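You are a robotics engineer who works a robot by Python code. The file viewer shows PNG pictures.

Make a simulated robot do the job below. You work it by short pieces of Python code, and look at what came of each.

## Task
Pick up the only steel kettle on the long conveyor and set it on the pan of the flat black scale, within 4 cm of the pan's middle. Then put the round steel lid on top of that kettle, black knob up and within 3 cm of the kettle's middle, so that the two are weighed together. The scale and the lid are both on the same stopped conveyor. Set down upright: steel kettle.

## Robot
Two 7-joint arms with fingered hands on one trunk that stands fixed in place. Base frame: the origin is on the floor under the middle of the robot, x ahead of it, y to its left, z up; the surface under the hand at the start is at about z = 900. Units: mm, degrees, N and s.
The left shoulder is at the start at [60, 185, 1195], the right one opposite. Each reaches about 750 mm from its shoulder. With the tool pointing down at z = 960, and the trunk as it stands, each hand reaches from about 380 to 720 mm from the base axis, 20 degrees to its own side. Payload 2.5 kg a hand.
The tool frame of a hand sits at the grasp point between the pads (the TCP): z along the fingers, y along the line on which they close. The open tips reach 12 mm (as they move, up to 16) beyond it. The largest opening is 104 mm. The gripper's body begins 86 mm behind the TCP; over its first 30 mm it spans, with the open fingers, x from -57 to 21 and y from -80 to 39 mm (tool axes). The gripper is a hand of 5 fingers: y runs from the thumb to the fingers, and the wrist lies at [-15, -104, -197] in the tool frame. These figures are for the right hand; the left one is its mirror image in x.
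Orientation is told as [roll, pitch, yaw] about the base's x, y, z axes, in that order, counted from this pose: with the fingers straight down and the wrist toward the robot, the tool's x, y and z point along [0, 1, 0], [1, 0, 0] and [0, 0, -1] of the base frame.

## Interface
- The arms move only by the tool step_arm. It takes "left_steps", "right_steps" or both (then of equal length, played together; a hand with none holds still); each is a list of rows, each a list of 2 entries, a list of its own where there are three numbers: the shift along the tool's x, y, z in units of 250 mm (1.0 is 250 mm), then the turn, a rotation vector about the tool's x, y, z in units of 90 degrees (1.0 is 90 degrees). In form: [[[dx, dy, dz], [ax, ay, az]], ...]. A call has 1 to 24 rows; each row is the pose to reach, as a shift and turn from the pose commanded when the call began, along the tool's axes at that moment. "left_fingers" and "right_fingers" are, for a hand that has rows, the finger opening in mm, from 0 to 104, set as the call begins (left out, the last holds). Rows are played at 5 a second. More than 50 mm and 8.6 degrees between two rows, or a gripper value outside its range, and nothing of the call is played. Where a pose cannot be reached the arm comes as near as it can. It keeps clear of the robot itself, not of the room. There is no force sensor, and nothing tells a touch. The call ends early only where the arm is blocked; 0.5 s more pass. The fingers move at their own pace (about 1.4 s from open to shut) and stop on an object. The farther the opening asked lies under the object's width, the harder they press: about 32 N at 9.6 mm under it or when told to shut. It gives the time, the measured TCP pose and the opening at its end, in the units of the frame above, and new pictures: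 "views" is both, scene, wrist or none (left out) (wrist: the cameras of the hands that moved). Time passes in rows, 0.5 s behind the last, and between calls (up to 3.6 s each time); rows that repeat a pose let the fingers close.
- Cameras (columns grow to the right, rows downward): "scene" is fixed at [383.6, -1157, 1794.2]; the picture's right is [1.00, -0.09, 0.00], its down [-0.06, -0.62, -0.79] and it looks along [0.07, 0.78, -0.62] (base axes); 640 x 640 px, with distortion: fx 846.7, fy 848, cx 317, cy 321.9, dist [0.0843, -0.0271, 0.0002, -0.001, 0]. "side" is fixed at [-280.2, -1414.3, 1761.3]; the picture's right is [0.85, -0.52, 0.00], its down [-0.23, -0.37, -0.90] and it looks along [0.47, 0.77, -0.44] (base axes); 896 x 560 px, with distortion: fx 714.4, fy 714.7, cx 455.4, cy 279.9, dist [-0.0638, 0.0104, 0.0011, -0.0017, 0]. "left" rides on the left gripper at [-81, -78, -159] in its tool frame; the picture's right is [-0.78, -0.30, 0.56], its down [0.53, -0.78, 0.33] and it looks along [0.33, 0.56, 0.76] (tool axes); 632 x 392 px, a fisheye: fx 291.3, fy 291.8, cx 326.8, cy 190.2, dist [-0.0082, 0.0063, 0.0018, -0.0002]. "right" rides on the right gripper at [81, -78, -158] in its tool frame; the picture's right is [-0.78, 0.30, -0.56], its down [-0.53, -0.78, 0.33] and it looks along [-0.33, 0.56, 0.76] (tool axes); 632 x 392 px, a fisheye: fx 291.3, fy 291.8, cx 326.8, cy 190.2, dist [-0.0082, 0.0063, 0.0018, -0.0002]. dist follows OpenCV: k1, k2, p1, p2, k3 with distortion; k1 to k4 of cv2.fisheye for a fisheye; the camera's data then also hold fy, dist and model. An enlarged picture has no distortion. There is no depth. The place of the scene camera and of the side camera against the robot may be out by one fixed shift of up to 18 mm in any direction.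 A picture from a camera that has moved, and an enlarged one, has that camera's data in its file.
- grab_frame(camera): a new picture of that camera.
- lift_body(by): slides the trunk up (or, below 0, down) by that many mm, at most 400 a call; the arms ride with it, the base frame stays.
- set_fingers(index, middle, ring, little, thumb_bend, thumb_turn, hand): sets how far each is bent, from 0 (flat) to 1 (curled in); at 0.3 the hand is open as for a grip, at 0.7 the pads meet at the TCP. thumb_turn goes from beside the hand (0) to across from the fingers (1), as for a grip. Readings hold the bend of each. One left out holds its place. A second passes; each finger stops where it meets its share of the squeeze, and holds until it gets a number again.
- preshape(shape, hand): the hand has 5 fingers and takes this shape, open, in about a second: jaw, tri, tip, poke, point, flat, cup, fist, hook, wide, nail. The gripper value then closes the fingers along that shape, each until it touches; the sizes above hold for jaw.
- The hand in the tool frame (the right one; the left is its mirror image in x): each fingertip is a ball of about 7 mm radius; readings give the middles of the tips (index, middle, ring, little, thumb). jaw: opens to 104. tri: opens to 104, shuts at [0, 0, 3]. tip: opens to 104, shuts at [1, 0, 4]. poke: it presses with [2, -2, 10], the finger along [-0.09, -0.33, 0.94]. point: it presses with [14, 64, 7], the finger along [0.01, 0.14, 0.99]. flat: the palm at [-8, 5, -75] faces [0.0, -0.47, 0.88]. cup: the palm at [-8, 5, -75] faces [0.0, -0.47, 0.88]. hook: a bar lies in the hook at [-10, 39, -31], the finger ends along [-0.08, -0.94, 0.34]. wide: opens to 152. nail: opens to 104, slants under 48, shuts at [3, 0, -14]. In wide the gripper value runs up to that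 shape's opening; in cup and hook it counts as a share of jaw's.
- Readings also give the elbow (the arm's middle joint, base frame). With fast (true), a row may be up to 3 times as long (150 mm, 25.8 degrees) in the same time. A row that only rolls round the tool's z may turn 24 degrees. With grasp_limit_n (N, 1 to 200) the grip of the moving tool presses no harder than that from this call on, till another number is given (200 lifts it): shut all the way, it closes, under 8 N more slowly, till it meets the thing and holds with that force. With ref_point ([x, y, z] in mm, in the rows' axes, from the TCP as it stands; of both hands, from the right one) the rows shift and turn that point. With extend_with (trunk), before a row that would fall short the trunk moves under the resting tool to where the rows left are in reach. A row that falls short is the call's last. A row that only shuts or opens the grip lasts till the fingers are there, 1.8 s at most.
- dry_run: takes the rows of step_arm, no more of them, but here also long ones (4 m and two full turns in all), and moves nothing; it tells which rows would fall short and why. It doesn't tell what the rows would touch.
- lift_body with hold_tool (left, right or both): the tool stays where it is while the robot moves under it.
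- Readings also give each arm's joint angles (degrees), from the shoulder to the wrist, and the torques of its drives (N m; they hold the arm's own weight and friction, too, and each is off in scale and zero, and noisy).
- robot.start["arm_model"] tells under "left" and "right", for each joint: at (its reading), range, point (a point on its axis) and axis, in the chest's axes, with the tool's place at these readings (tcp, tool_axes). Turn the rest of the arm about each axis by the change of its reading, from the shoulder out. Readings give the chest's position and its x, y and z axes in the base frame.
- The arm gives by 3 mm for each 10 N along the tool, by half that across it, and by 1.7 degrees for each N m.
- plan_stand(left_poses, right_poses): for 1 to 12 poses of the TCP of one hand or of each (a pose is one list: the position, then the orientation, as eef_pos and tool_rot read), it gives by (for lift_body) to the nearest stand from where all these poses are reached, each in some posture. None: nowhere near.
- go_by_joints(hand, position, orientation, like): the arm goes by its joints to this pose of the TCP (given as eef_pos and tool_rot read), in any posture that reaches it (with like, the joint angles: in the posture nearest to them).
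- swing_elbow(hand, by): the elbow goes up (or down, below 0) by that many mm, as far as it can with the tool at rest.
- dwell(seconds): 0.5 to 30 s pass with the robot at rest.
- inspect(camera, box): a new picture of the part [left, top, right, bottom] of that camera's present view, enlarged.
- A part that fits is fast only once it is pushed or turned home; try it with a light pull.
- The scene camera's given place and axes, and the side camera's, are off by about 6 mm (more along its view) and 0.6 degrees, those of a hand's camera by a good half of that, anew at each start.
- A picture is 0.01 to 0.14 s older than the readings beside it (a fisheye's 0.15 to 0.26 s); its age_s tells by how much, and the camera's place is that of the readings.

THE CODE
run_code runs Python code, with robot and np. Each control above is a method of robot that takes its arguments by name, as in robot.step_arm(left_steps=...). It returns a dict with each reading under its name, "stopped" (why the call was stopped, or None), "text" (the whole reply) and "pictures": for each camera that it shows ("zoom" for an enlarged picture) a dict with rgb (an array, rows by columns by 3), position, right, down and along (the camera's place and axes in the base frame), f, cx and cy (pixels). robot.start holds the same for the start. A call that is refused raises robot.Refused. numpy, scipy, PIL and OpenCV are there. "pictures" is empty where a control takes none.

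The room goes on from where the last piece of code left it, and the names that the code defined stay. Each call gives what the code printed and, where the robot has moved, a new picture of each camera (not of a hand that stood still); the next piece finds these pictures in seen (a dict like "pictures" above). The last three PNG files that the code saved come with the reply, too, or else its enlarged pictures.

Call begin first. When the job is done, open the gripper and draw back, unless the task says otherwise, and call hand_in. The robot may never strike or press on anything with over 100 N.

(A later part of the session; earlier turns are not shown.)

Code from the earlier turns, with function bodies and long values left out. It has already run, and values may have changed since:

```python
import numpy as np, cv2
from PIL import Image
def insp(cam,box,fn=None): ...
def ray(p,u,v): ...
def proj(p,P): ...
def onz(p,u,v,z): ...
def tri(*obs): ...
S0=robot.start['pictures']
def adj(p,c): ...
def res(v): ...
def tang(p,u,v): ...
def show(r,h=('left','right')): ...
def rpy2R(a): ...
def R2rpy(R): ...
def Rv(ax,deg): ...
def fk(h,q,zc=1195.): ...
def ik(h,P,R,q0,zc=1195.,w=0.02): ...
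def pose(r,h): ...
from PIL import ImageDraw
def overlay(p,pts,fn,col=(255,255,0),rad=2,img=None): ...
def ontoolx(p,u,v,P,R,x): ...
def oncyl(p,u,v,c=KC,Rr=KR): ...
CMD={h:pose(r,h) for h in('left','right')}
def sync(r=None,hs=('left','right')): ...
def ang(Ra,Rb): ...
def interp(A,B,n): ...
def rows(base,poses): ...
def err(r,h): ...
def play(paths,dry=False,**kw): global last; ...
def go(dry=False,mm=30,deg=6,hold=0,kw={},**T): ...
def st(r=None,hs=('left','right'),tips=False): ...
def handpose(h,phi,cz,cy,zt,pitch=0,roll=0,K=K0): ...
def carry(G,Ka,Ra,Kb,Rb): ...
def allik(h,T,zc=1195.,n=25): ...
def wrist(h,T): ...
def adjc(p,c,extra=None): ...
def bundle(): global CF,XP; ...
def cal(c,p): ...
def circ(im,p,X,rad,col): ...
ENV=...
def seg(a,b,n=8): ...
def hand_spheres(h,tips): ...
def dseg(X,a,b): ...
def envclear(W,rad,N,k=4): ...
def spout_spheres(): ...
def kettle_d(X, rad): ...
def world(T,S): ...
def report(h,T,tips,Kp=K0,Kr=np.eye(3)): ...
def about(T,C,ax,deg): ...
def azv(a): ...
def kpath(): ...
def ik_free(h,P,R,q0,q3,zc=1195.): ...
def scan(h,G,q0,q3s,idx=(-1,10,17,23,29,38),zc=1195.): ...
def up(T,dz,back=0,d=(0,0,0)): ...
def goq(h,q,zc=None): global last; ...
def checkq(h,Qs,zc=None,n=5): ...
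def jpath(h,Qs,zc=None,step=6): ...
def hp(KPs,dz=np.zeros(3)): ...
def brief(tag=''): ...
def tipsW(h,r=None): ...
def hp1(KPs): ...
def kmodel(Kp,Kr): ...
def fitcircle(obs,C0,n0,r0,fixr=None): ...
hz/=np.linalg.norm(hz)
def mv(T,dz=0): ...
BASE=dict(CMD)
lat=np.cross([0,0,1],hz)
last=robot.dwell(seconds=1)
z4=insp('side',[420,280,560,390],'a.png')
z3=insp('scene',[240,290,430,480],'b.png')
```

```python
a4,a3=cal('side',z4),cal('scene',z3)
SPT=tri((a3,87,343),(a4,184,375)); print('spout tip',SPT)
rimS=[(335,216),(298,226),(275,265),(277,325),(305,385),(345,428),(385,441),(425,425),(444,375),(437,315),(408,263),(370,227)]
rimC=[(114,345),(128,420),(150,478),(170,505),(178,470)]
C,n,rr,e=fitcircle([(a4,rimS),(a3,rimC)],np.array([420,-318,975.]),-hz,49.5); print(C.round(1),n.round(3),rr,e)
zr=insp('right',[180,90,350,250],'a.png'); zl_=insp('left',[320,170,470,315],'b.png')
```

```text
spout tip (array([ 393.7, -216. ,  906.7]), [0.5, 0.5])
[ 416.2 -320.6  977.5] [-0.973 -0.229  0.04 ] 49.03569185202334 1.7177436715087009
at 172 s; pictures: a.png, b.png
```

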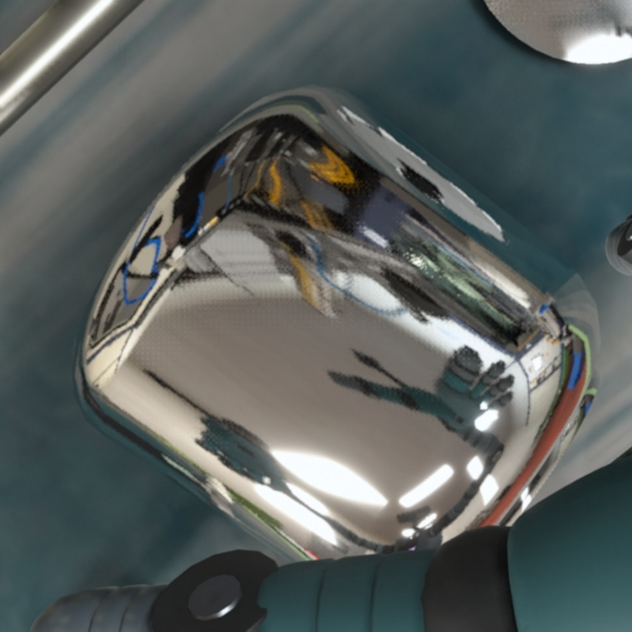

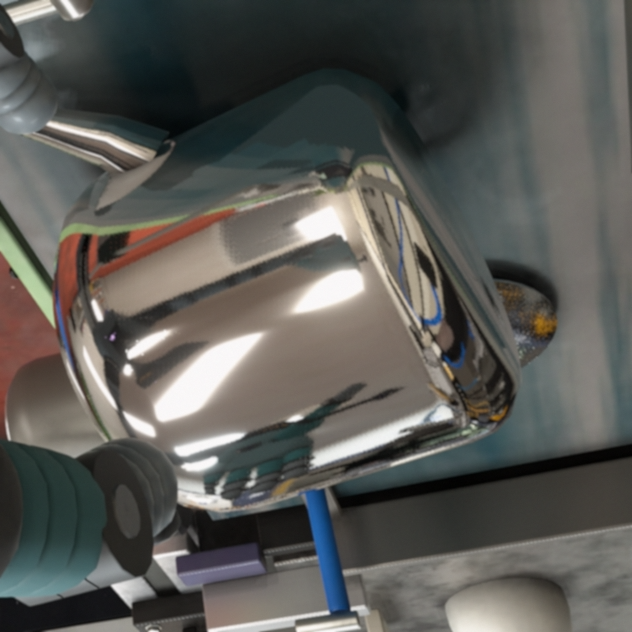

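```python
ax=-n.copy(); ax[2]=0; ax/=np.linalg.norm(ax); C=np.array([416.2,-320.6,975.5])
def prof(p,pts):
    o_=[]
    for u,v in pts:
        o,d=ray(p,u,v); A=np.array([d,-ax]).T; t,s=np.linalg.lstsq(A,C-o,rcond=None)[0]
        o_.append((round(float(s)),round(float(np.linalg.norm(o+t*d-C-s*ax)),1)))
    return o_
print(prof(a3,[(168,505),(178,510),(186,524),(205,540),(225,548),(250,549),(300,540),(400,517),(490,495)]))
print(prof(a3,[(310,167),(400,148),(425,148),(450,165)]))
print(prof(cal('right',zr),[(595,392),(598,330),(585,290),(565,262),(500,215),(420,155),(340,98),(310,87),(270,98)]))
print(prof(cal('right',zr),[(300,558),(200,495),(100,430),(78,400),(78,350)]))
print(prof(a4,[(400,466),(440,470),(480,462),(560,420),(640,372),(690,330),(345,136),(400,110),(460,80)]))
```

```text
[(-2, 46.7), (1, 49.6), (3, 55.8), (9, 63.9), (17, 68.9), (27, 71.7), (48, 73.0), (91, 73.6), (131, 73.6)]
[(87, 75.6), (127, 75.6), (138, 73.4), (147, 64.3)]
[(-5, 37.5), (8, 56.8), (22, 65.7), (34, 69.3), (63, 68.3), (98, 67.8), (132, 66.5), (143, 63.1), (152, 51.5)]
[(47, 75.2), (88, 76.5), (127, 77.2), (139, 73.2), (150, 59.6)]
[(-14, 56.3), (3, 65.7), (23, 71.0), (71, 72.4), (124, 71.6), (162, 66.5), (39, 75.1), (73, 75.1), (110, 75.7)]
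at 172 s; pictures: none, as the robot has not moved
```

```python
TL=(np.array([400,230,1260.]),CMD['left'][1]@np.eye(3)); TL=(TL[0],Rv([0,1,0],-35)@Rv([0,0,1],10)@TL[1])
t=go(dry=True,left=TL); print(t[:300])
if t.startswith('every'): go(left=TL); brief()
zv=np.array([0,0,1.]); RG=np.array([np.cross(zv,ax),zv,ax]).T
G2=(C+38*ax+74*zv+6*RG[:,0],RG)
print(G2[0],R2rpy(RG),wrist('right',G2))
for zc in(1050,1130,1200):
    print(zc)
    for q in sorted(allik('right',G2,zc=zc,n=12),key=lambda q:q[2]): print('   ',q.round(),fk('right',q,zc)[2][3].round())
```

```text
every row is in reach
left fingertips at the last pose, as now bent (base frame): [[420.0, 238.0, 1229.0], [406.0, 230.0, 1222.0], [390.0, 227.0, 1215.0], [373.0, 231.0, 1206.0], [389.0, 217.0, 1294.0]]
 175.4 1211.8 l e[-0.8, -1.7, -2.2] r[0.1, 0.1, -0.0] q[93, 95, -58, 119, 120, -68, 136] el[54, 454, 1222]
    r e[-2.7, 2.4, -0.9] r[0.1, -0.2, 0.1] q[84, 67, -50, 77, -89, 112, -94] el[180, -428, 1213]
solution.py:74: UserWarning: Gimbal lock detected. Setting third angle to zero since it is not possible to uniquely determine all angles.
[ 451.8151151  -306.05477479 1049.5       ] [ 13.24249467 -90.           0.        ] [ 263.48958144 -365.78327193  945.5       ]
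1050
    [ 100.   98. -124.  122.  -92.  -58.  165.] [  41. -454. 1035.]
    [  82.   97. -108.  122.   89.   61.  -15.] [  46. -455. 1046.]
    [ 10. 100. -43. 122.  95.  72. -14.] [  69. -453. 1087.]
    [-30.  61.  23. 122.  70.  33.  -8.] [  15. -425.  935.]
    [ -32.   64.   23.  122. -107.  -36.  171.] [  16. -430.  945.]
    [ -21.   49.   24.  122. -132.  -20. -171.] [  17. -393.  882.]
    [ -15.   40.   26.  122. -163.  -15. -144.] [  25. -366.  852.]
    [-44.  73.  28. 122.  81.  46. -13.] [  24. -445.  987.]
    [ -2.  20.  34. 122. 119. -26. -76.] [  68. -287.  799.]
    [ -1.  18.  34. 122. 117. -28. -74.] [  73. -280.  797.]
    [  8.   7.  42. 122. -78.  42. 115.] [ 114. -229.  788.]
    [ 25.  -8.  55. 122. -92.  65. 118.] [ 183. -164.  809.]
1130
    [  76.   87. -119.  111.   85.   78.  -15.] [  90. -453. 1112.]
    [  67.   87. -110.  111.   85.   78.  -15.] [  89. -453. 1110.]
    [  9.  86. -50. 111.  83.  74. -14.] [  79. -453. 1099.]
    [  9.  86. -49. 111. -97. -74. 165.] [  78. -453. 1099.]
    [ -23.   47.   12.  111. -139.  -37. -171.] [   9. -386.  957.]
    [-63. 100.  15. 111.  90.  86. -15.] [ 114. -450. 1135.]
    [-20.  40.  16. 111.  26.  33.  21.] [   8. -362.  933.]
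    [-13.  24.  25. 111. -15.  31.  55.] [  22. -302.  889.]
    [  7.  -4.  47. 111. 112. -55. -85.] [ 106. -182.  863.]
1200
    [  64.   75. -121.   99.   86.   92.  -14.] [ 134. -441. 1153.]
    [  62.   75. -118.   99.   85.   91.  -14.] [ 131. -441. 1151.]
    [  29.   76.  -79.   99. -101.  -83.  167.] [ 104. -442. 1130.]
    [-18.  53.  -7.  99.  48.  56.   2.] [  27. -399. 1038.]
    [ -19.   46.    0.   99. -143.  -50. -171.] [  18. -378. 1016.]
    [ -19.   46.    0.   99. -143.  -50. -171.] [  18. -378. 1016.]
    [ -19.   44.    2.   99. -146.  -49. -169.] [  16. -372. 1010.]
    [-13.  19.  22.  99. -13.  44.  47.] [  22. -282.  950.]
    [  -8.   11.   30.   99.  149.  -48. -119.] [  39. -244.  937.]
    [   1.   -2.   44.   99.  127.  -59. -104.] [  79. -189.  930.]
    [  2.  -4.  46.  99. -56.  61.  77.] [  86. -182.  930.]
at 175 s; pictures: scene, left, side
```

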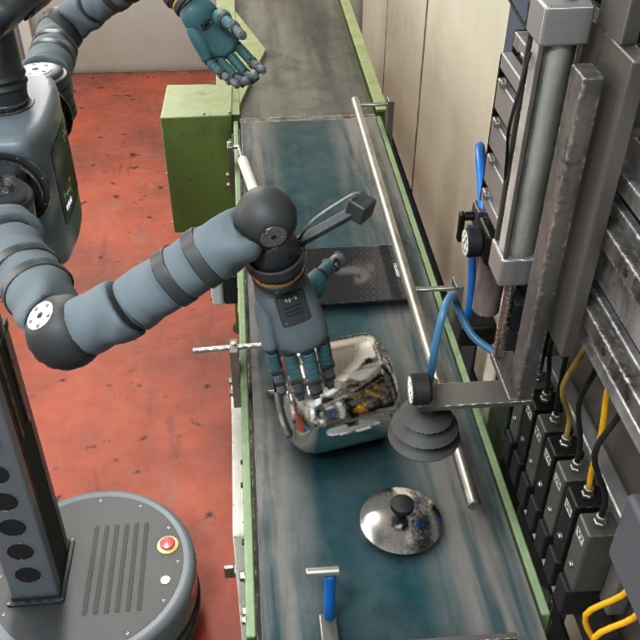

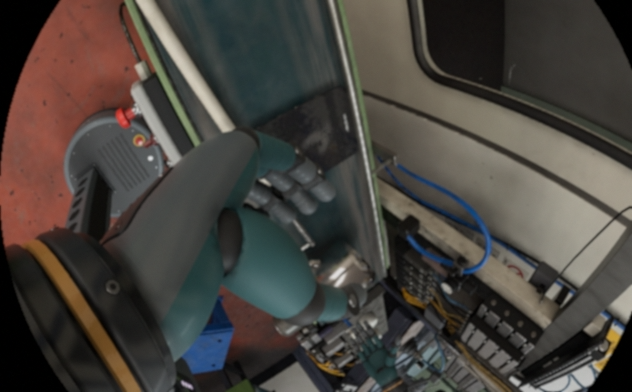

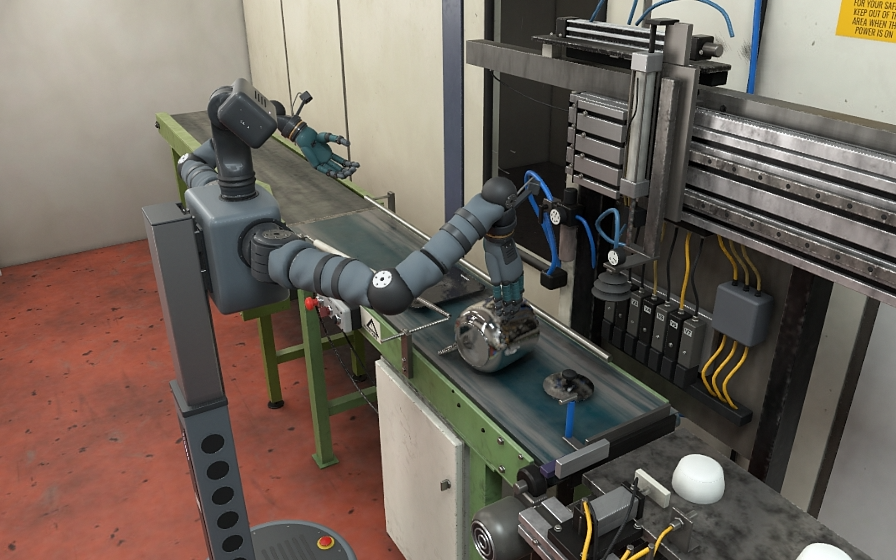

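```python
last=robot.preshape(shape='jaw',hand='right')
KL=(C+75*ax,None)
ENV['kettle']=((C+45*ax).tolist(),(C+105*ax).tolist(),85)
W4=[[60,75,-60,105,-89,70,-94],[50,75,-65,112,-89,-45,-94],[50,75,-65,112,0,-50,-50],[55,75,-65,112,85,-55,0]]
checkq('right',W4,n=6)
pth=jpath('right',W4[:2],step=5); print(len(pth),play({'right':pth},dry=True)[:300])
```

```text
[(433, -342, 1140), (445, -329, 1109), (450, -311, 1078), (450, -290, 1048), (443, -265, 1020), (430, -237, 995)] elbow [ 140. -441. 1177.] (-85.7, 'kettle', 'tip2')
[(430, -237, 995), (481, -202, 1027), (515, -179, 1079), (529, -173, 1141), (521, -186, 1204), (491, -215, 1259)] elbow [ 133. -441. 1162.] (-85.2, 'kettle', 'prox1')
[(491, -215, 1259), (518, -265, 1253), (540, -314, 1228), (554, -356, 1186), (557, -385, 1130), (546, -398, 1068)] elbow [ 133. -441. 1162.] (-29.1, 'kettle', 'palm')
[(546, -398, 1068), (528, -393, 1016), (500, -370, 972), (467, -333, 941), (432, -285, 928), (397, -232, 936)] elbow [ 137. -441. 1169.] (-91.6, 'kettle', 'prox0')
32 every row is in reach
right fingertips at the last pose, as now bent (base frame): [[544.0, -247.0, 1276.0], [551.0, -239.0, 1263.0], [558.0, -235.0, 1248.0], [556.0, -241.0, 1224.0], [444.0, -189.0, 1249.0]]
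at 177 s; pictures: scene, right, side
```

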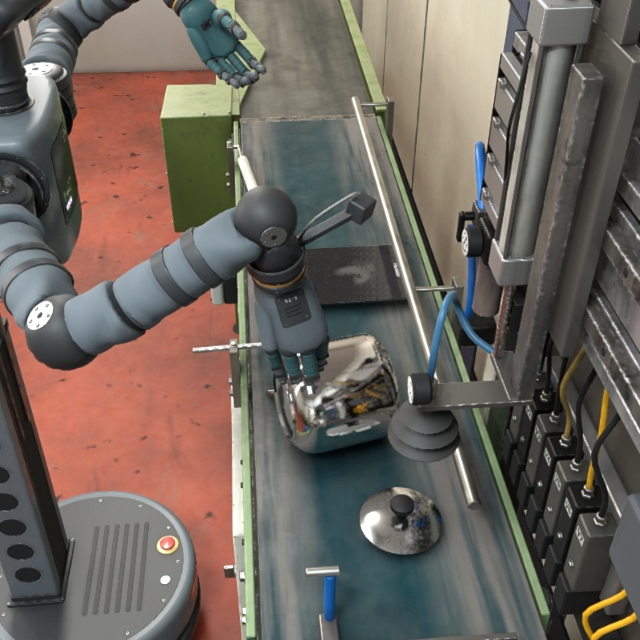

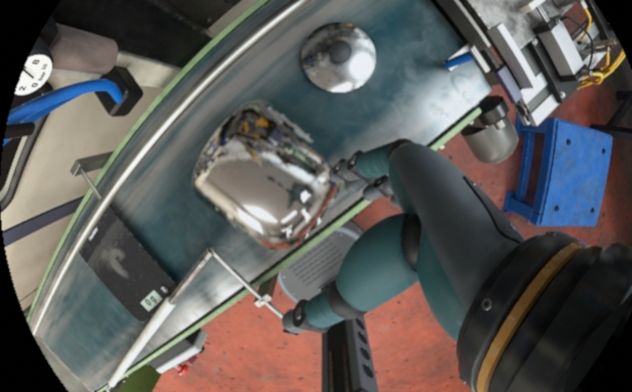

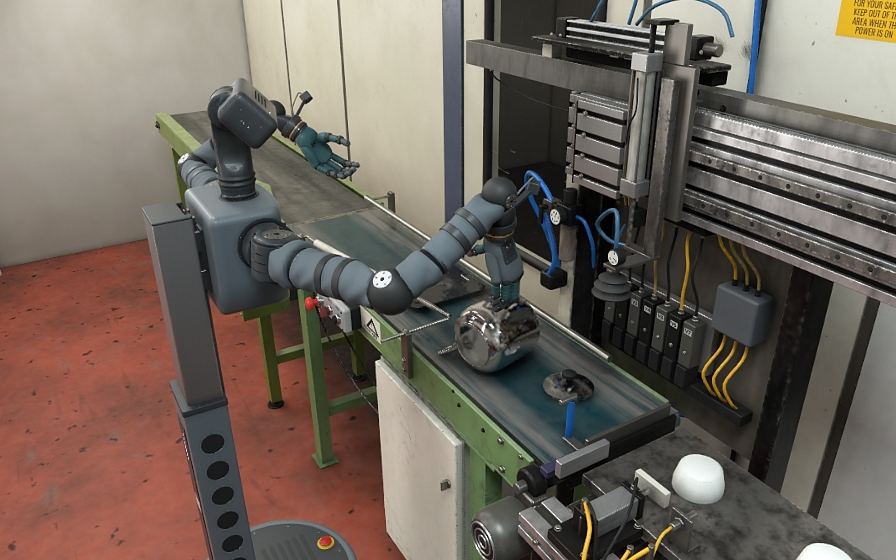

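```python
last=robot.lift_body(by=75); sync(); st()
W4=[[85,75,-60,112,-89,85,-94],[80,75,-60,118,-89,-45,-94],[80,75,-60,118,0,-55,-50],[82,75,-62,118,85,-70,0]]
checkq('right',W4,n=6)
```

```text
t 180.2 stopped None chest [2.9, -0.6, 1284.5]
left [399.9, 230.4, 1331.6] [-82.5, 65.0, 36.4] err [0. 0. 0.] [0. 0. 0.] gap 59.4 elbow [53.1, 452.8, 1294.9] 
   q [93.1, 94.9, -57.5, 118.4, 120.4, -68.2, 136.1] tau [4.09, -0.97, 5.18, -1.7, 0.16, 0.81, 0.03]
right [436.1, -343.4, 1213.3] [15.7, 46.2, -64.6] err [0. 0. 0.] [0. 0. 0.] gap 96.9 elbow [179.1, -428.0, 1285.0] 
   q [84.8, 67.5, -51.6, 76.4, -88.4, 112.1, -93.9] tau [10.29, 0.23, 3.23, 0.47, 0.04, -0.05, 0.04]
[(434, -343, 1214), (440, -327, 1213), (443, -308, 1211), (443, -285, 1209), (439, -260, 1206), (430, -233, 1202)] elbow [ 148. -441. 1287.] (101.1, 'kettle', 'tip2')
[(430, -233, 1202), (476, -179, 1263), (492, -143, 1347), (474, -132, 1437), (427, -148, 1514), (360, -190, 1564)] elbow [ 148. -441. 1279.] (100.6, 'valve', 'tip0')
[(360, -190, 1564), (387, -240, 1577), (423, -290, 1570), (462, -333, 1543), (499, -363, 1498), (527, -377, 1438)] elbow [ 148. -441. 1279.] (53.8, 'carr2', 'tip0')
[(527, -377, 1438), (540, -377, 1371), (538, -359, 1305), (519, -327, 1245), (485, -284, 1200), (438, -237, 1174)] elbow [ 148. -441. 1282.] (47.0, 'carr2', 'tip1')
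at 180 s; pictures: scene, right, left, side
```

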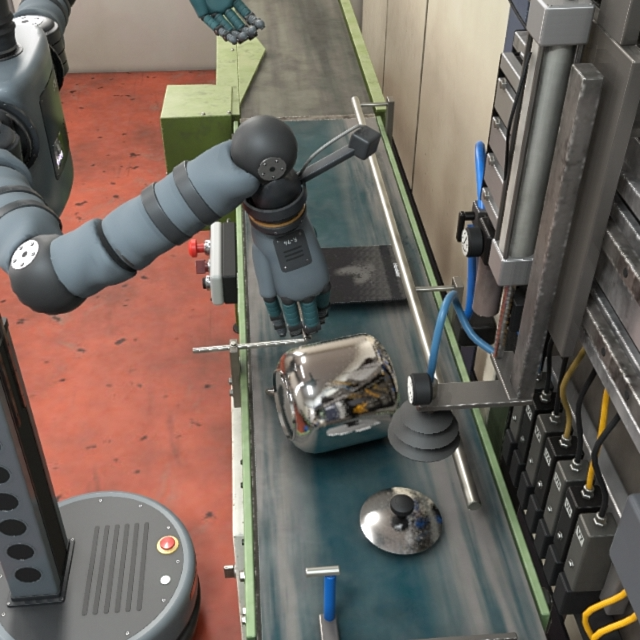

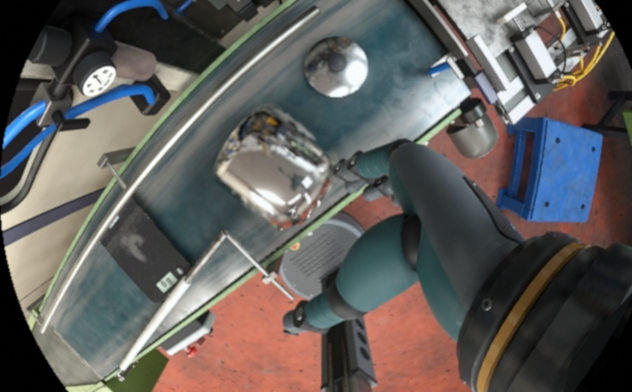

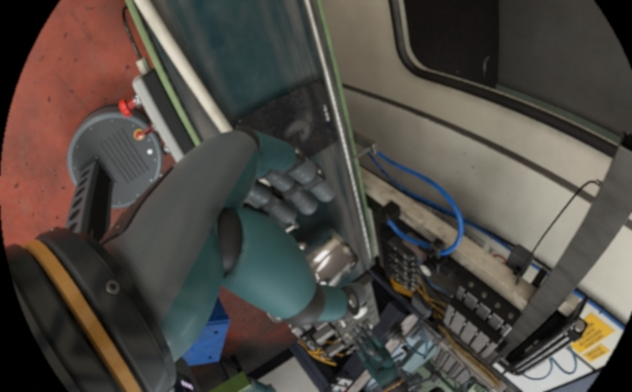

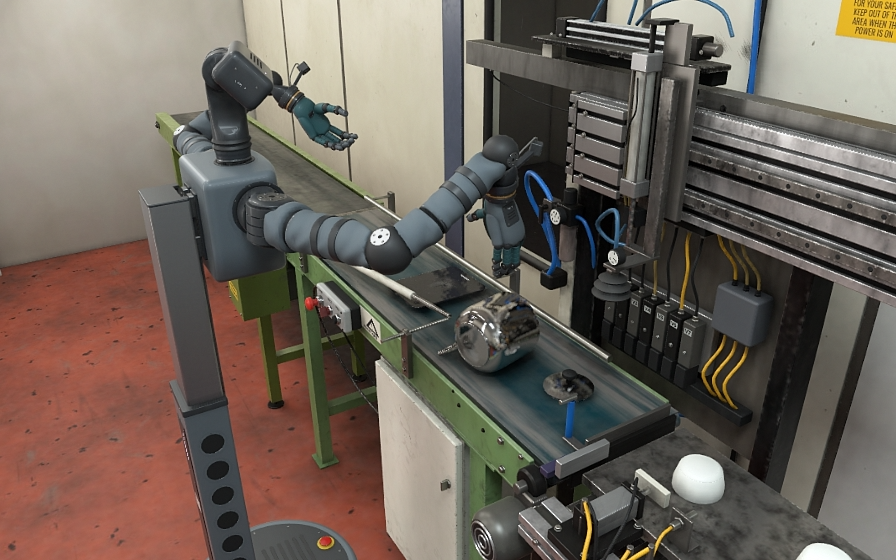

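```python
ENV['beam']=([650,-600,1560],[650,0,1560],50)
W4=[[85,88,-60,112,-89,85,-94],[80,92,-62,118,-89,-45,-94],[80,92,-62,118,0,-55,-50],[82,92,-62,118,85,-70,0]]
checkq('right',W4,n=6)
pth=jpath('right',W4[:2],step=5); S,N=hand_spheres('right',last['right_fingertips'])
cl=min(envclear(world(T,S),S[:,3],N,1)[0] for T in pth); t=play({'right':pth},dry=True); print(cl,t[:200])
if cl[0]>70 and t.startswith('every'):
    play({'right':pth}); brief()
```

```text
[(434, -343, 1214), (433, -344, 1213), (431, -342, 1212), (426, -337, 1211), (419, -328, 1208), (409, -316, 1204)] elbow [  88. -454. 1292.] (112.1, 'kettle', 'tip1')
[(409, -316, 1204), (466, -278, 1262), (490, -250, 1342), (477, -237, 1428), (430, -241, 1504), (357, -262, 1556)] elbow [  70. -455. 1292.] (107.0, 'beam', 'tip0')
[(357, -262, 1556), (369, -318, 1571), (389, -376, 1566), (413, -429, 1541), (438, -471, 1497), (458, -496, 1437)] elbow [  70. -455. 1292.] (88.3, 'cyl', 'tip0')
[(458, -496, 1437), (467, -503, 1373), (468, -489, 1307), (458, -455, 1249), (437, -406, 1204), (406, -349, 1179)] elbow [  70. -455. 1293.] (83.1, 'cup', 'tip0')
(99.7, 'beam', 'tip1') every row is in reach
right fingertips at the last pose, as now bent (base frame): [[385.0, -295.0, 1599.0], [400.0, -290.0, 1592.0], [414.0, -290.0, 1583.0], [424.0, -299.0, 1562.0], [329.0, -231.0, 
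 191.0 1286.0 l e[-1.3, -2.0, 2.4] r[0.0, 0.0, 0.0] q[93, 95, -57, 118, 120, -68, 136] el[53, 454, 1294]
    r e[0.4, 0.2, -0.0] r[0.2, -0.1, -0.3] q[66, 92, -49, 118, -88, -46, -95] el[71, -455, 1296]
at 191 s; pictures: scene, right, side
```

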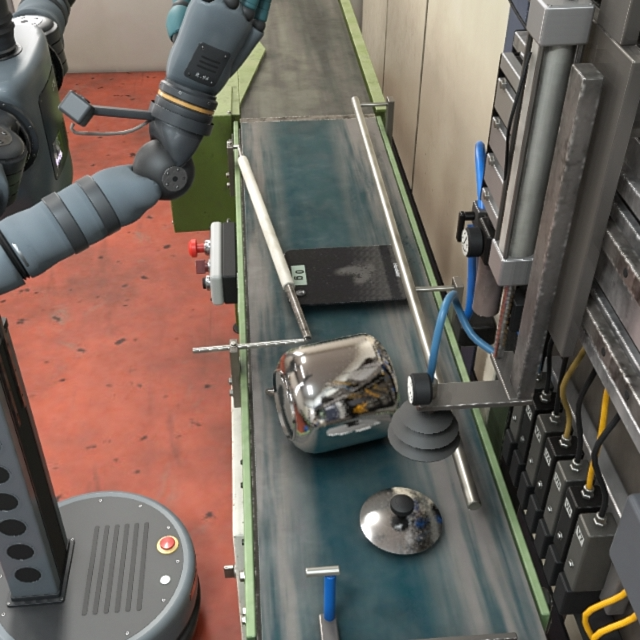

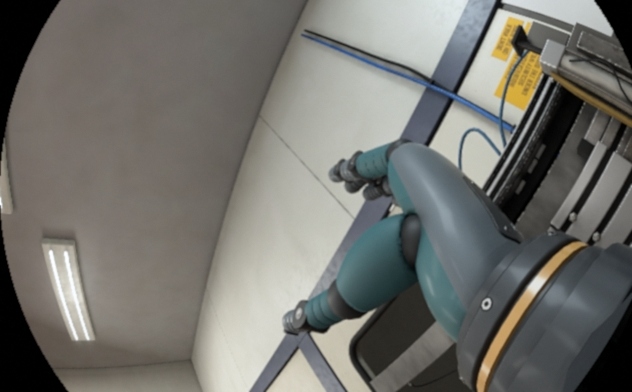

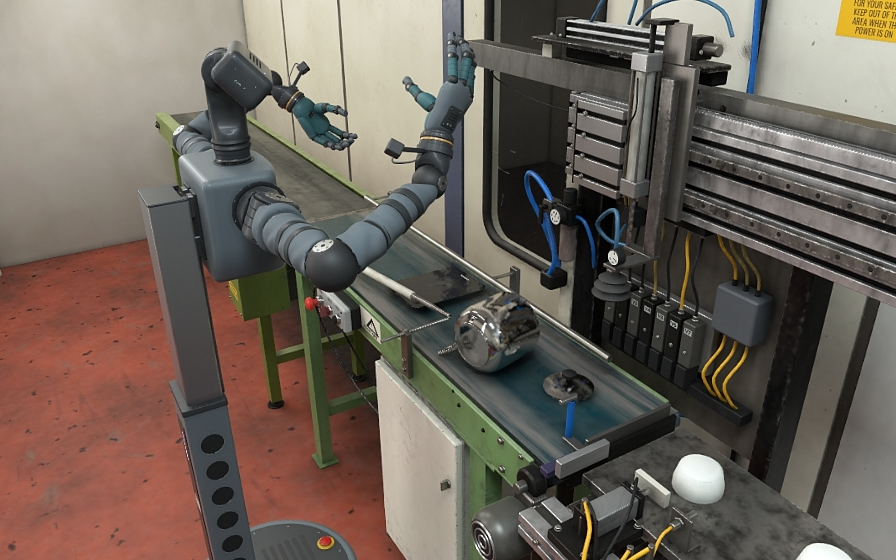

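```python
W5=[[72,88,-55,120,0,-55,-50],[78,88,-58,120,85,-70,0]]
checkq('right',W5,n=6)
pth=jpath('right',W5,step=5)
cl=min(envclear(world(T,S),S[:,3],N,1)[0] for T in pth); t=play({'right':pth},dry=True); print(cl,t[:200])
if cl[0]>70 and t.startswith('every'):
    play({'right':pth}); brief(); print(last['right_tool_rot'])
```

```text
[(357, -263, 1557), (372, -313, 1570), (395, -365, 1563), (425, -410, 1535), (455, -442, 1488), (481, -456, 1427)] elbow [  89. -454. 1289.] (95.8, 'carr', 'tip2')
[(481, -456, 1427), (490, -462, 1364), (488, -447, 1300), (474, -415, 1244), (448, -368, 1201), (412, -314, 1177)] elbow [  88. -454. 1291.] (89.3, 'carr', 'tip2')
(86.2, 'carr', 'tip2') right hand would fall short: row 14, 15, 16, 17, 18 (row 14: the arm is stretched; short by 21.0 mm and 191.0 degrees; another posture of the arm reaches the last pose; with extend_with the robot look
at 193 s; pictures: scene, side
```

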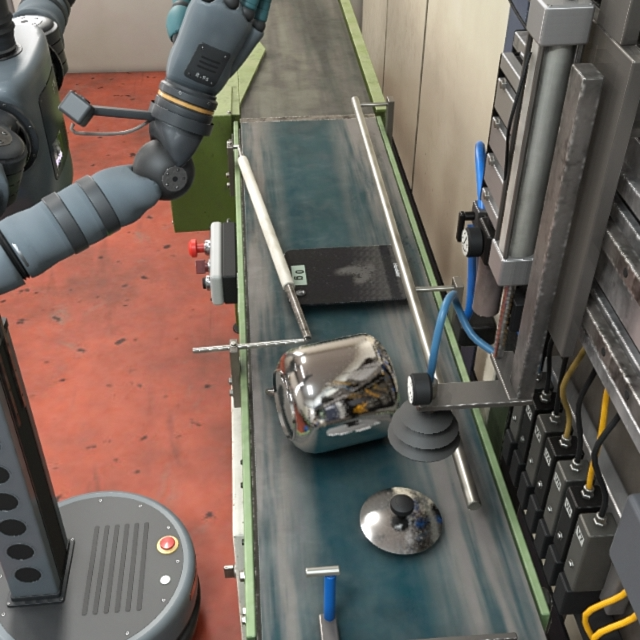

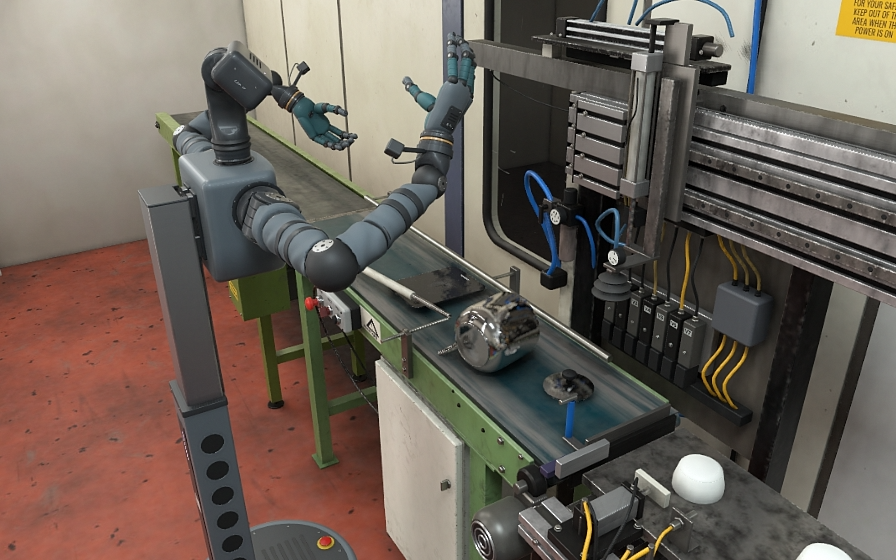

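```python
print(len(pth),[round(ang(CMD['right'][1],T[1])) for T in pth[::4]])
for part in(pth[:12],pth[12:24],pth[24:]):
    t=play({'right':part},dry=True); print(t[:120])
    if not t.startswith('every'): break
    play({'right':part}); brief()
print(last['right_tool_rot'])
```

```text
35 [7, 35, 63, 91, 118, 144, 170, 166, 146]
every row is in reach
right fingertips at the last pose, as now bent (base frame): [[492.0, -442.0, 1509.0], [497.0, -42
 198.6 1286.0 l e[-1.1, -2.1, 2.3] r[0.0, 0.0, 0.0] q[93, 95, -57, 118, 120, -68, 136] el[53, 454, 1294]
    r e[-0.8, -3.8, -0.0] r[0.3, 0.1, -0.3] q[65, 90, -48, 119, -30, -52, -65] el[82, -454, 1289]
every row is in reach
right fingertips at the last pose, as now bent (base frame): [[541.0, -427.0, 1296.0], [545.0, -42
 201.7 1286.0 l e[-1.2, -2.2, 2.4] r[0.0, 0.0, 0.0] q[93, 95, -57, 118, 120, -68, 136] el[54, 456, 1294]
    r e[-1.5, -1.7, 1.9] r[0.2, -0.4, -0.5] q[62, 88, -44, 120, 30, -61, -32] el[89, -452, 1287]
every row is in reach
right fingertips at the last pose, as now bent (base frame): [[465.0, -282.0, 1173.0], [473.0, -29
 205.1 1286.0 l e[-1.1, -1.9, 2.3] r[0.0, 0.0, 0.0] q[93, 95, -57, 118, 120, -68, 136] el[55, 456, 1294]
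    r e[0.5, -0.6, -1.1] r[0.0, -0.1, -0.2] q[61, 88, -40, 120, 84, -70, 0] el[89, -452, 1287]
[-14.3, -1.1, 28.9]
at 205 s; pictures: scene, right, side
```

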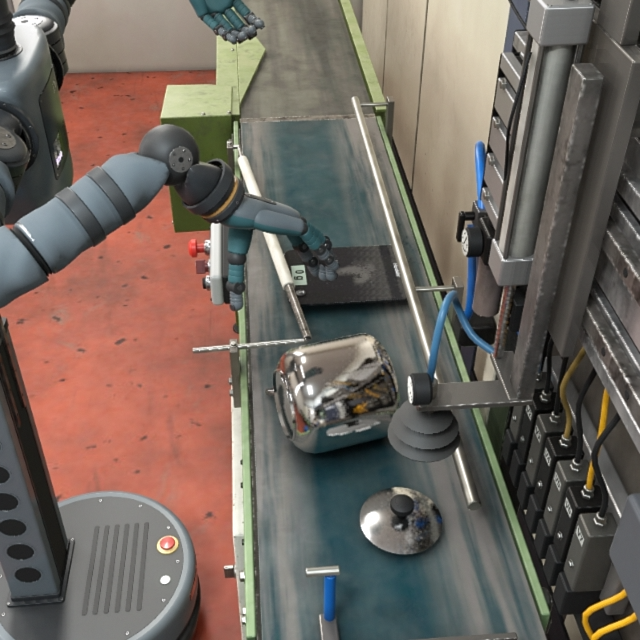

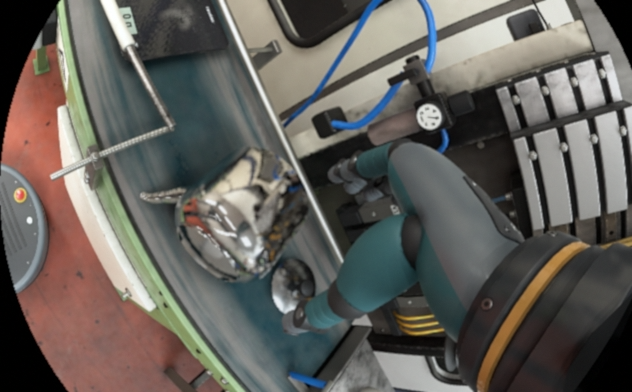

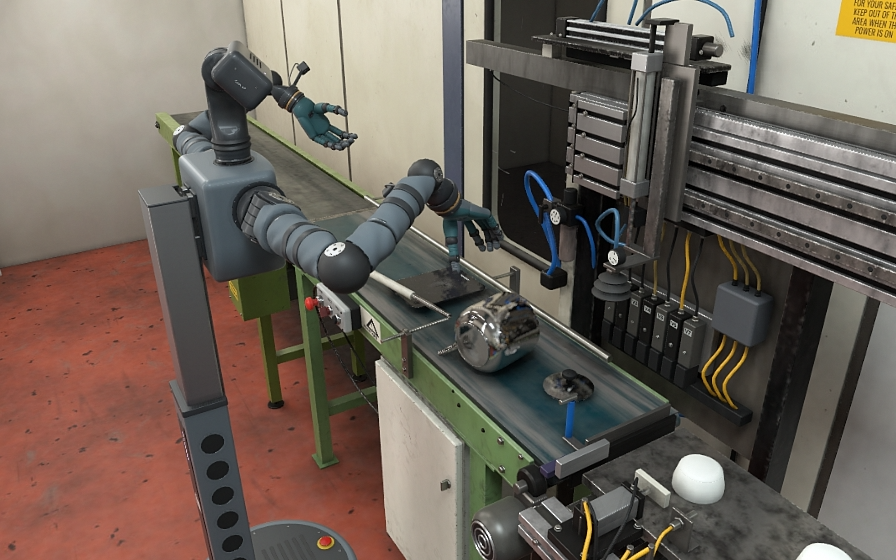

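```python
go(right=(np.array([400,-340,1190.]),rpy2R([-36,0,0])),hold=1,kw=dict(right_fingers=80))
def profile(fn):
    P,R=pose(last,'right'); c=proj(cal('scene',S0['scene']),P+R@[0,-15,-40])[0]
    z=insp('scene',[int(c[0]-75),int(c[1]-75),int(c[0]+75),int(c[1]+75)]); p=cal('scene',z)
    im=Image.fromarray(z['rgb']); d=ImageDraw.Draw(im)
    for y in range(-80,61,20):
        q=proj(p,[P+R@[0,y,-100],P+R@[0,y,20]]); d.line([tuple(q[0]),tuple(q[1])],fill=(255,255,255)); d.text(tuple(q[1]),str(y))
    for z_ in range(-100,21,20):
        q=proj(p,[P+R@[0,-80,z_],P+R@[0,60,z_]]); d.line([tuple(q[0]),tuple(q[1])],fill=(255,255,255)); d.text(tuple(q[1]),str(z_))
    pr_=np.array([(0,49),(3,49),(4,56),(9,64),(17,69),(27,72),(40,74),(60,74.4)])
    q=proj(p,[P+R@[0,r_-74.4,s_-38] for s_,r_ in pr_]); d.line([tuple(a) for a in q],fill=(255,255,0),width=3)
    for t in last['right_fingertips']: circ(im,p,P+R@np.array(t),7,(255,0,0))
    im.save(fn); print(last['right_fingertips'])
profile('a.png')
play({'right':[CMD['right']]*3},right_fingers=20); profile('b.png')
play({'right':[CMD['right']]*3},right_fingers=2); profile('c.png')
```

```text
[[6.5, 47.1, 4.1], [-11.0, 47.2, 4.1], [-26.5, 47.1, 0.7], [-43.5, 47.8, -15.4], [0.0, -48.4, 2.0]]
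[[6.2, 17.1, 4.0], [-10.9, 16.6, 4.5], [-27.0, 17.3, -0.6], [-41.8, 20.6, -12.6], [-0.2, -17.8, 2.9]]
[[8.0, 1.2, 4.5], [-10.1, 1.6, 1.8], [-27.1, 4.0, 0.0], [-41.6, 6.0, -12.4], [-1.0, -1.2, 0.9]]
at 213 s; pictures: scene, right, side, a.png, b.png, c.png
```

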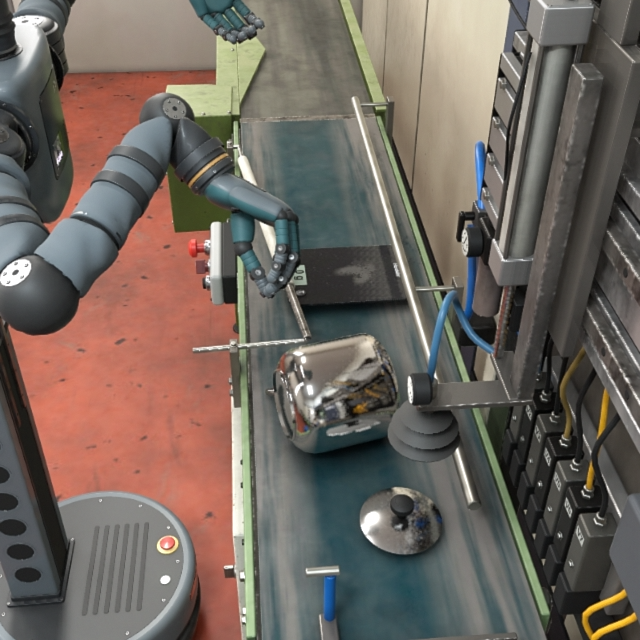

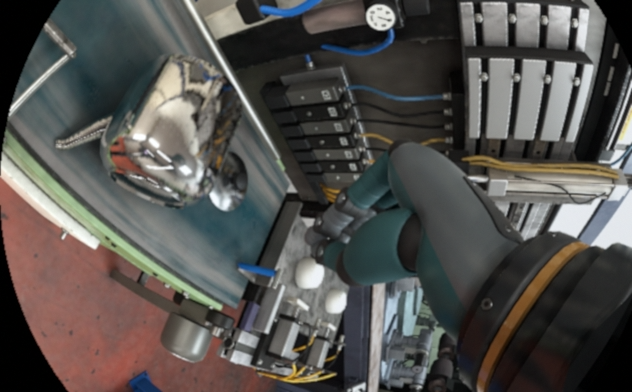

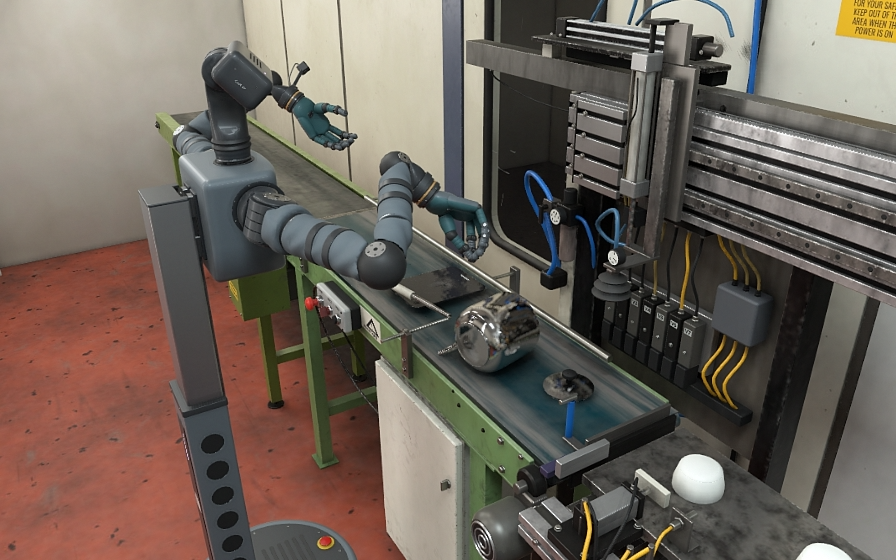

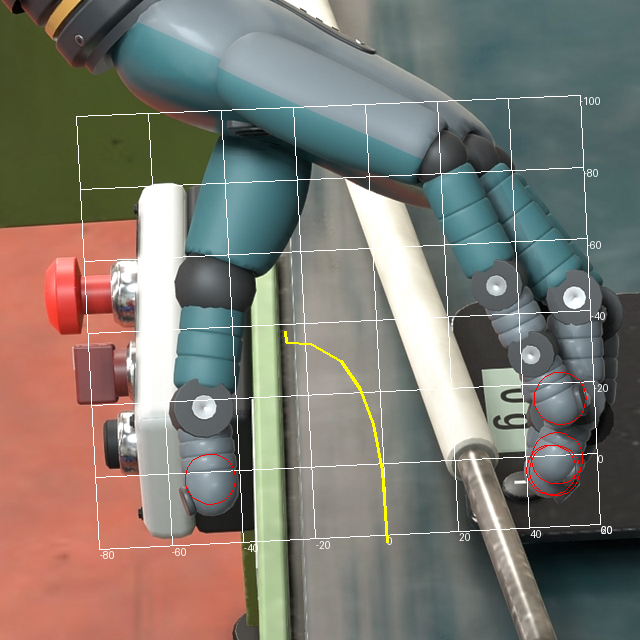

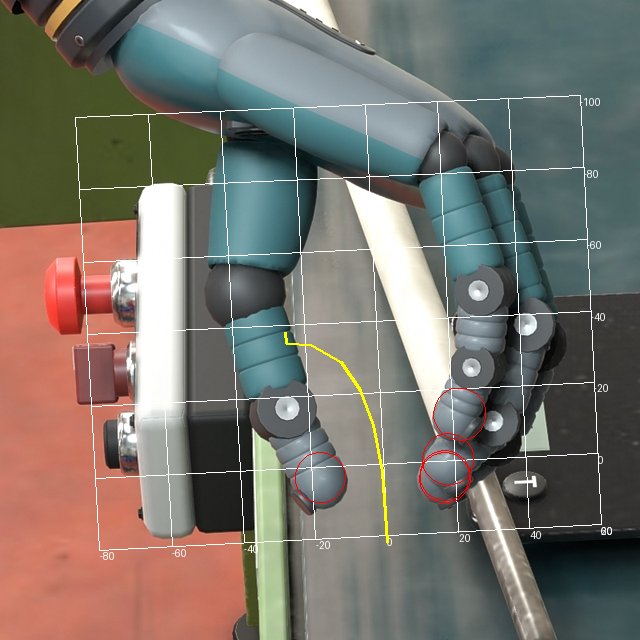

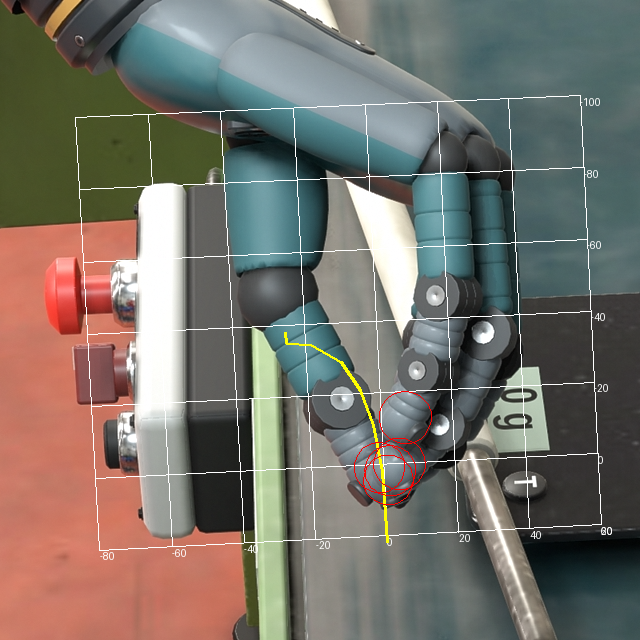

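```python
latv=np.cross(zv,ax)
RG=Rv(latv,-9)@np.array([latv,zv,ax]).T; print(RG[:,2])
G2=(C+43*ax+71*zv+3*latv,RG)
PRE=(G2[0]-78*ax,RG)
tips80=[[6.5,47,4],[-11,47,4],[-26.5,47,.7],[-43.5,48,-15],[0,-48,2]]
S,N=hand_spheres('right',tips80); kt=ENV.pop('kettle')
ENV['edge']=([362,-700,890],[362,300,890],12)
print(envclear(world(G2,S),S[:,3],N),envclear(world(PRE,S),S[:,3],N),wrist('right',G2),wrist('right',PRE))
A=up(PRE,150)
pth=interp(CMD['right'],(np.array([400,-335,1200.]),rpy2R([0,-10,13])),8); pth+=interp(pth[-1],A,22)
t=play({'right':pth},dry=True); print(t[:300])
if t.startswith('every'):
    play({'right':pth[:16]},right_fingers=84); brief()
    play({'right':pth[16:]}); brief()
```

```text
[0.96142499 0.22625262 0.15643447]
[(5.2, 'belt', 'flange'), (19.6, 'edge', 'flange'), (80.7, 'cross', 'cam'), (87.2, 'post', 'cam')] [(78.1, 'edge', 'flange'), (86.2, 'belt', 'thenar'), (117.1, 'cross', 'cam'), (147.3, 'post', 'cam')] [ 287.24132523 -363.2757137   912.96282297] [ 211.31540188 -381.1433986   912.96282297]
right hand would fall short: row 13, 14, 15 (row 13: joint 2, 5 at its end (1 is at the shoulder); short by 4.0 mm and 9.0 degrees; another posture of the arm reaches the last pose; with extend_with the robot looks for a place from which the rows are in reach)
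right fingertips at the last pose, as n
at 213 s; pictures: scene, side
```

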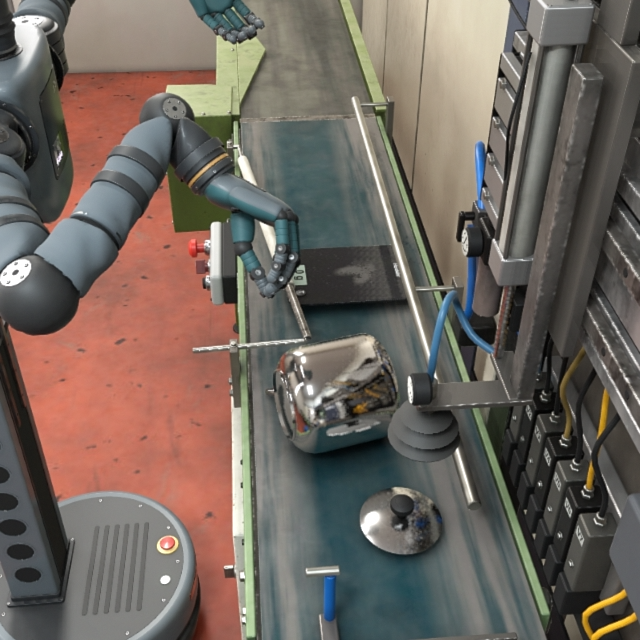

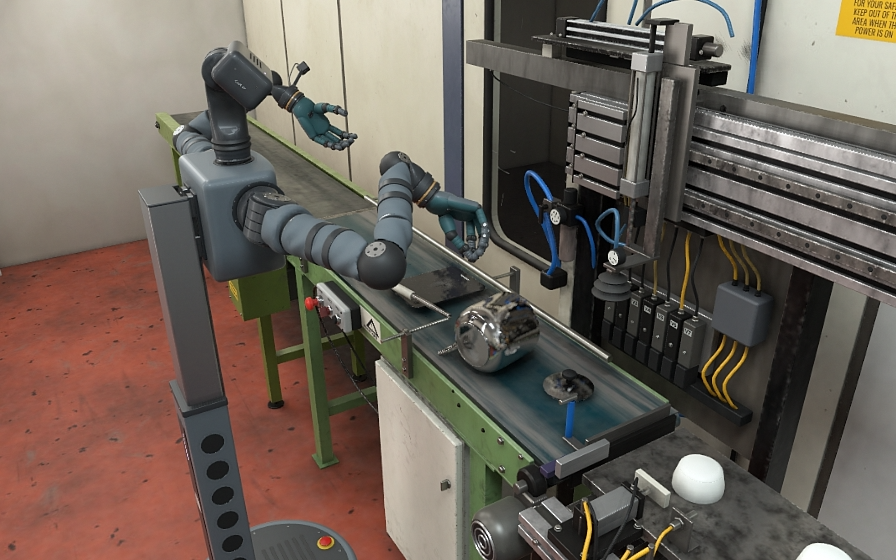

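```python
for zc in(950,1000,1050):
    for nm,T in(('pre',PRE),('G2',G2)):
        print(zc,nm)
        for q3 in(35,50,65):
            q,e=ik_free('right',*T,np.array([0,15,38,122,117,-28,-74.]),q3,zc); print('   ',q.round(),fk('right',q,zc)[2][3].round(),round(e,1))
```

```text
950 pre
    [ -15.   37.   44.  132.  170.  -11. -106.] [  21. -356.  744.] 3.8
    [  9.  17.  50. 132. 102. -36. -45.] [ 111. -278.  701.] 0.0
    [ 39.  -3.  65. 132.  85. -74. -43.] [ 236. -190.  744.] 0.0
950 G2
    [ 19.  16.  35. 122.  96. -31. -54.] [ 158. -270.  712.] 0.0
    [ 37.  -4.  50. 122.  82. -60. -54.] [ 233. -182.  741.] 0.0
    [ 54. -14.  65. 122.  73. -80. -59.] [ 279. -134.  799.] 0.0
1000 pre
    [ -30.   40.   40.  129.  216.  -26. -154.] [ -26. -369.  822.] 2.3
    [  1.  10.  50. 129. 118. -39. -66.] [  80. -249.  738.] 0.0
    [ 26.  -5.  65. 129.  98. -68. -54.] [ 186. -177.  760.] 0.0
1000 G2
    [ 10.  13.  35. 119. 115. -32. -75.] [ 123. -257.  747.] 0.0
    [ 27.  -5.  50. 119.  94. -57. -66.] [ 194. -176.  765.] 0.0
    [ 43. -15.  65. 119.  84. -76. -66.] [ 247. -132.  811.] 0.0
1050 pre
    [ -30.   34.   35.  124.  201.  -33. -146.] [ -35. -344.  853.] 0.0
    [ -2.   4.  50. 124. 128. -46. -81.] [  62. -220.  781.] 0.0
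    [ 17.  -8.  65. 124. 109. -68. -67.] [ 149. -163.  795.] 0.0
1050 G2
    [  5.  10.  35. 114. 130. -37. -93.] [ 100. -241.  788.] 0.0
    [ 19.  -6.  50. 114. 106. -57. -79.] [ 163. -170.  800.] 0.0
    [ 34. -15.  65. 114.  94. -75. -75.] [ 216. -130.  835.] 0.0
at 213 s; pictures: none, as the robot has not moved
```

```python
Hm=(np.array([390,-330,1200.]),rpy2R([0,-35,13]))
t=go(dry=True,right=Hm); print(t[:100]); assert t.startswith('every')
go(right=Hm,kw=dict(right_fingers=84)); brief()
last=robot.lift_body(by=-150,hold_tool='both'); print(last['stopped']); brief()
pth=interp(CMD['right'],A,16)
t=play({'right':pth},dry=True); print(t[:300])
if t.startswith('every'):
    play({'right':pth}); brief()
```

```text
every row is in reach
right fingertips at the last pose, as now bent (base frame): [[393.0, -322.0, 
 215.2 1286.3 l e[-1.4, -1.3, 1.5] r[0.0, 0.0, -0.2] q[93, 95, -57, 118, 120, -68, 136] el[52, 454, 1298]
    r e[1.6, -0.8, 0.7] r[0.1, -0.4, -0.4] q[67, 121, -72, 133, 96, -8, 2] el[-52, -425, 1339]
None
 217.9 1137.6 l e[-1.1, -1.4, 3.1] r[0.0, 0.0, -0.1] q[115, 67, -47, 91, 113, -100, 149] el[162, 426, 1200]
    r e[1.7, 0.4, 0.9] r[0.1, -0.3, -0.3] q[71, 113, -37, 120, 110, -44, 6] el[-23, -439, 1186]
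right hand would fall short: row 16 (row 16: joint 2, 5 at its end (1 is at the shoulder); short by 1.0 mm and 3.0 degrees; another posture of the arm reaches the last pose; with extend_with the robot looks for a place from which the rows are in reach)
right fingertips at the last pose, as now bent
at 218 s; pictures: scene, right, side
```

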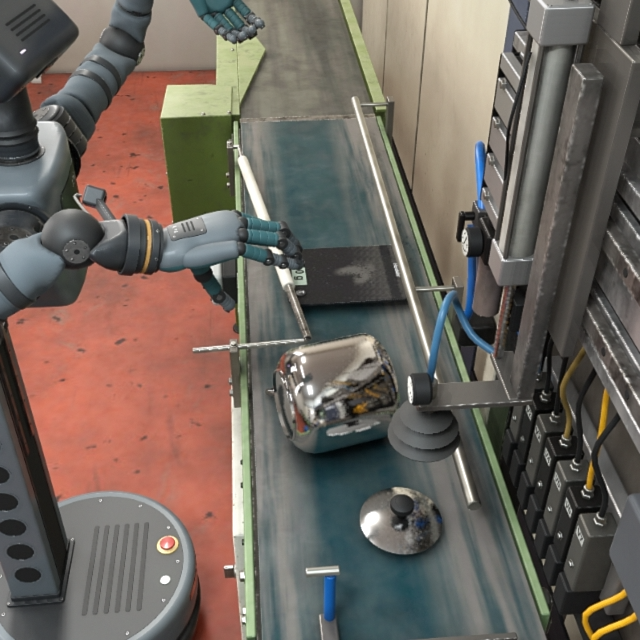

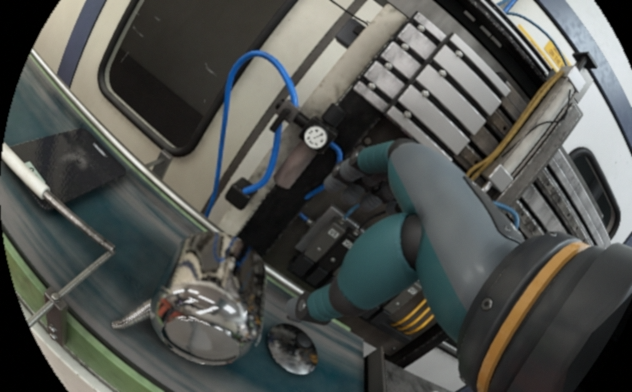

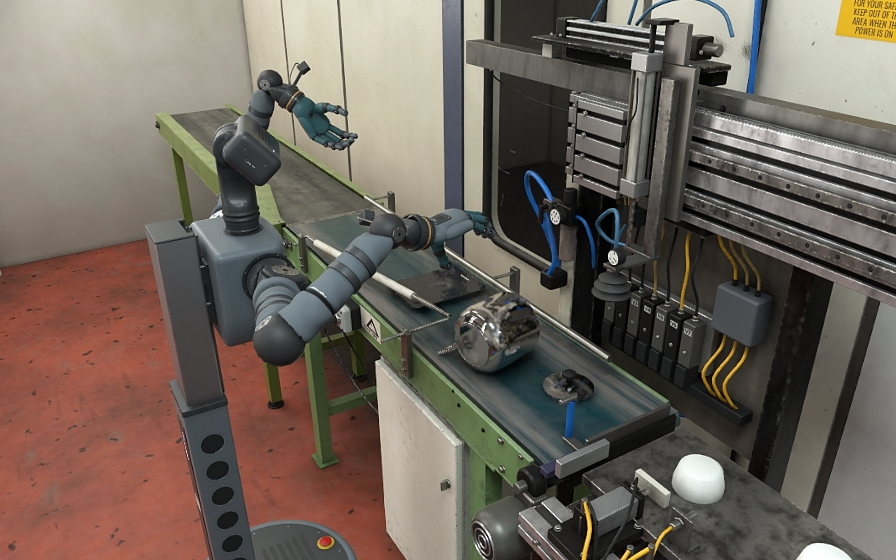

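```python
Hm2=(np.array([490,-280,1200.]),rpy2R([0,-35,13]))
t=go(dry=True,right=Hm2); print(t[:100]); assert t.startswith('every')
go(right=Hm2); brief()
last=robot.swing_elbow(hand='right',by=-170); brief()
pth=interp(CMD['right'],up(G2,160),14); pth+=interp(pth[-1],up(PRE,160),4)
t=play({'right':pth},dry=True); print(t[:300])
```

```text
every row is in reach
right fingertips at the last pose, as now bent (base frame): [[531.0, -266.0, 
 219.2 1134.2 l e[-0.4, 0.2, 0.7] r[0.0, 0.0, -0.1] q[116, 66, -47, 90, 113, -101, 149] el[165, 428, 1199]
    r e[-1.9, 1.4, 0.8] r[0.0, -0.1, -0.5] q[68, 72, -22, 112, 74, -68, 21] el[147, -439, 1118]
 220.8 1134.7 l e[-0.9, 0.0, 1.0] r[0.0, 0.0, -0.1] q[116, 66, -47, 90, 113, -101, 150] el[165, 428, 1199]
    r e[-1.7, 1.2, 0.6] r[0.0, -0.1, -0.3] q[62, 36, 11, 112, 50, -103, 4] el[262, -346, 1048]
every row is in reach
right fingertips at the last pose, as now bent (base frame): [[377.0, -321.0, 1256.0], [381.0, -338.0, 1256.0], [381.0, -354.0, 1257.0], [370.0, -373.0, 1253.0], [393.0, -324.0, 1158.0]]
at 221 s; pictures: scene, right, side
```

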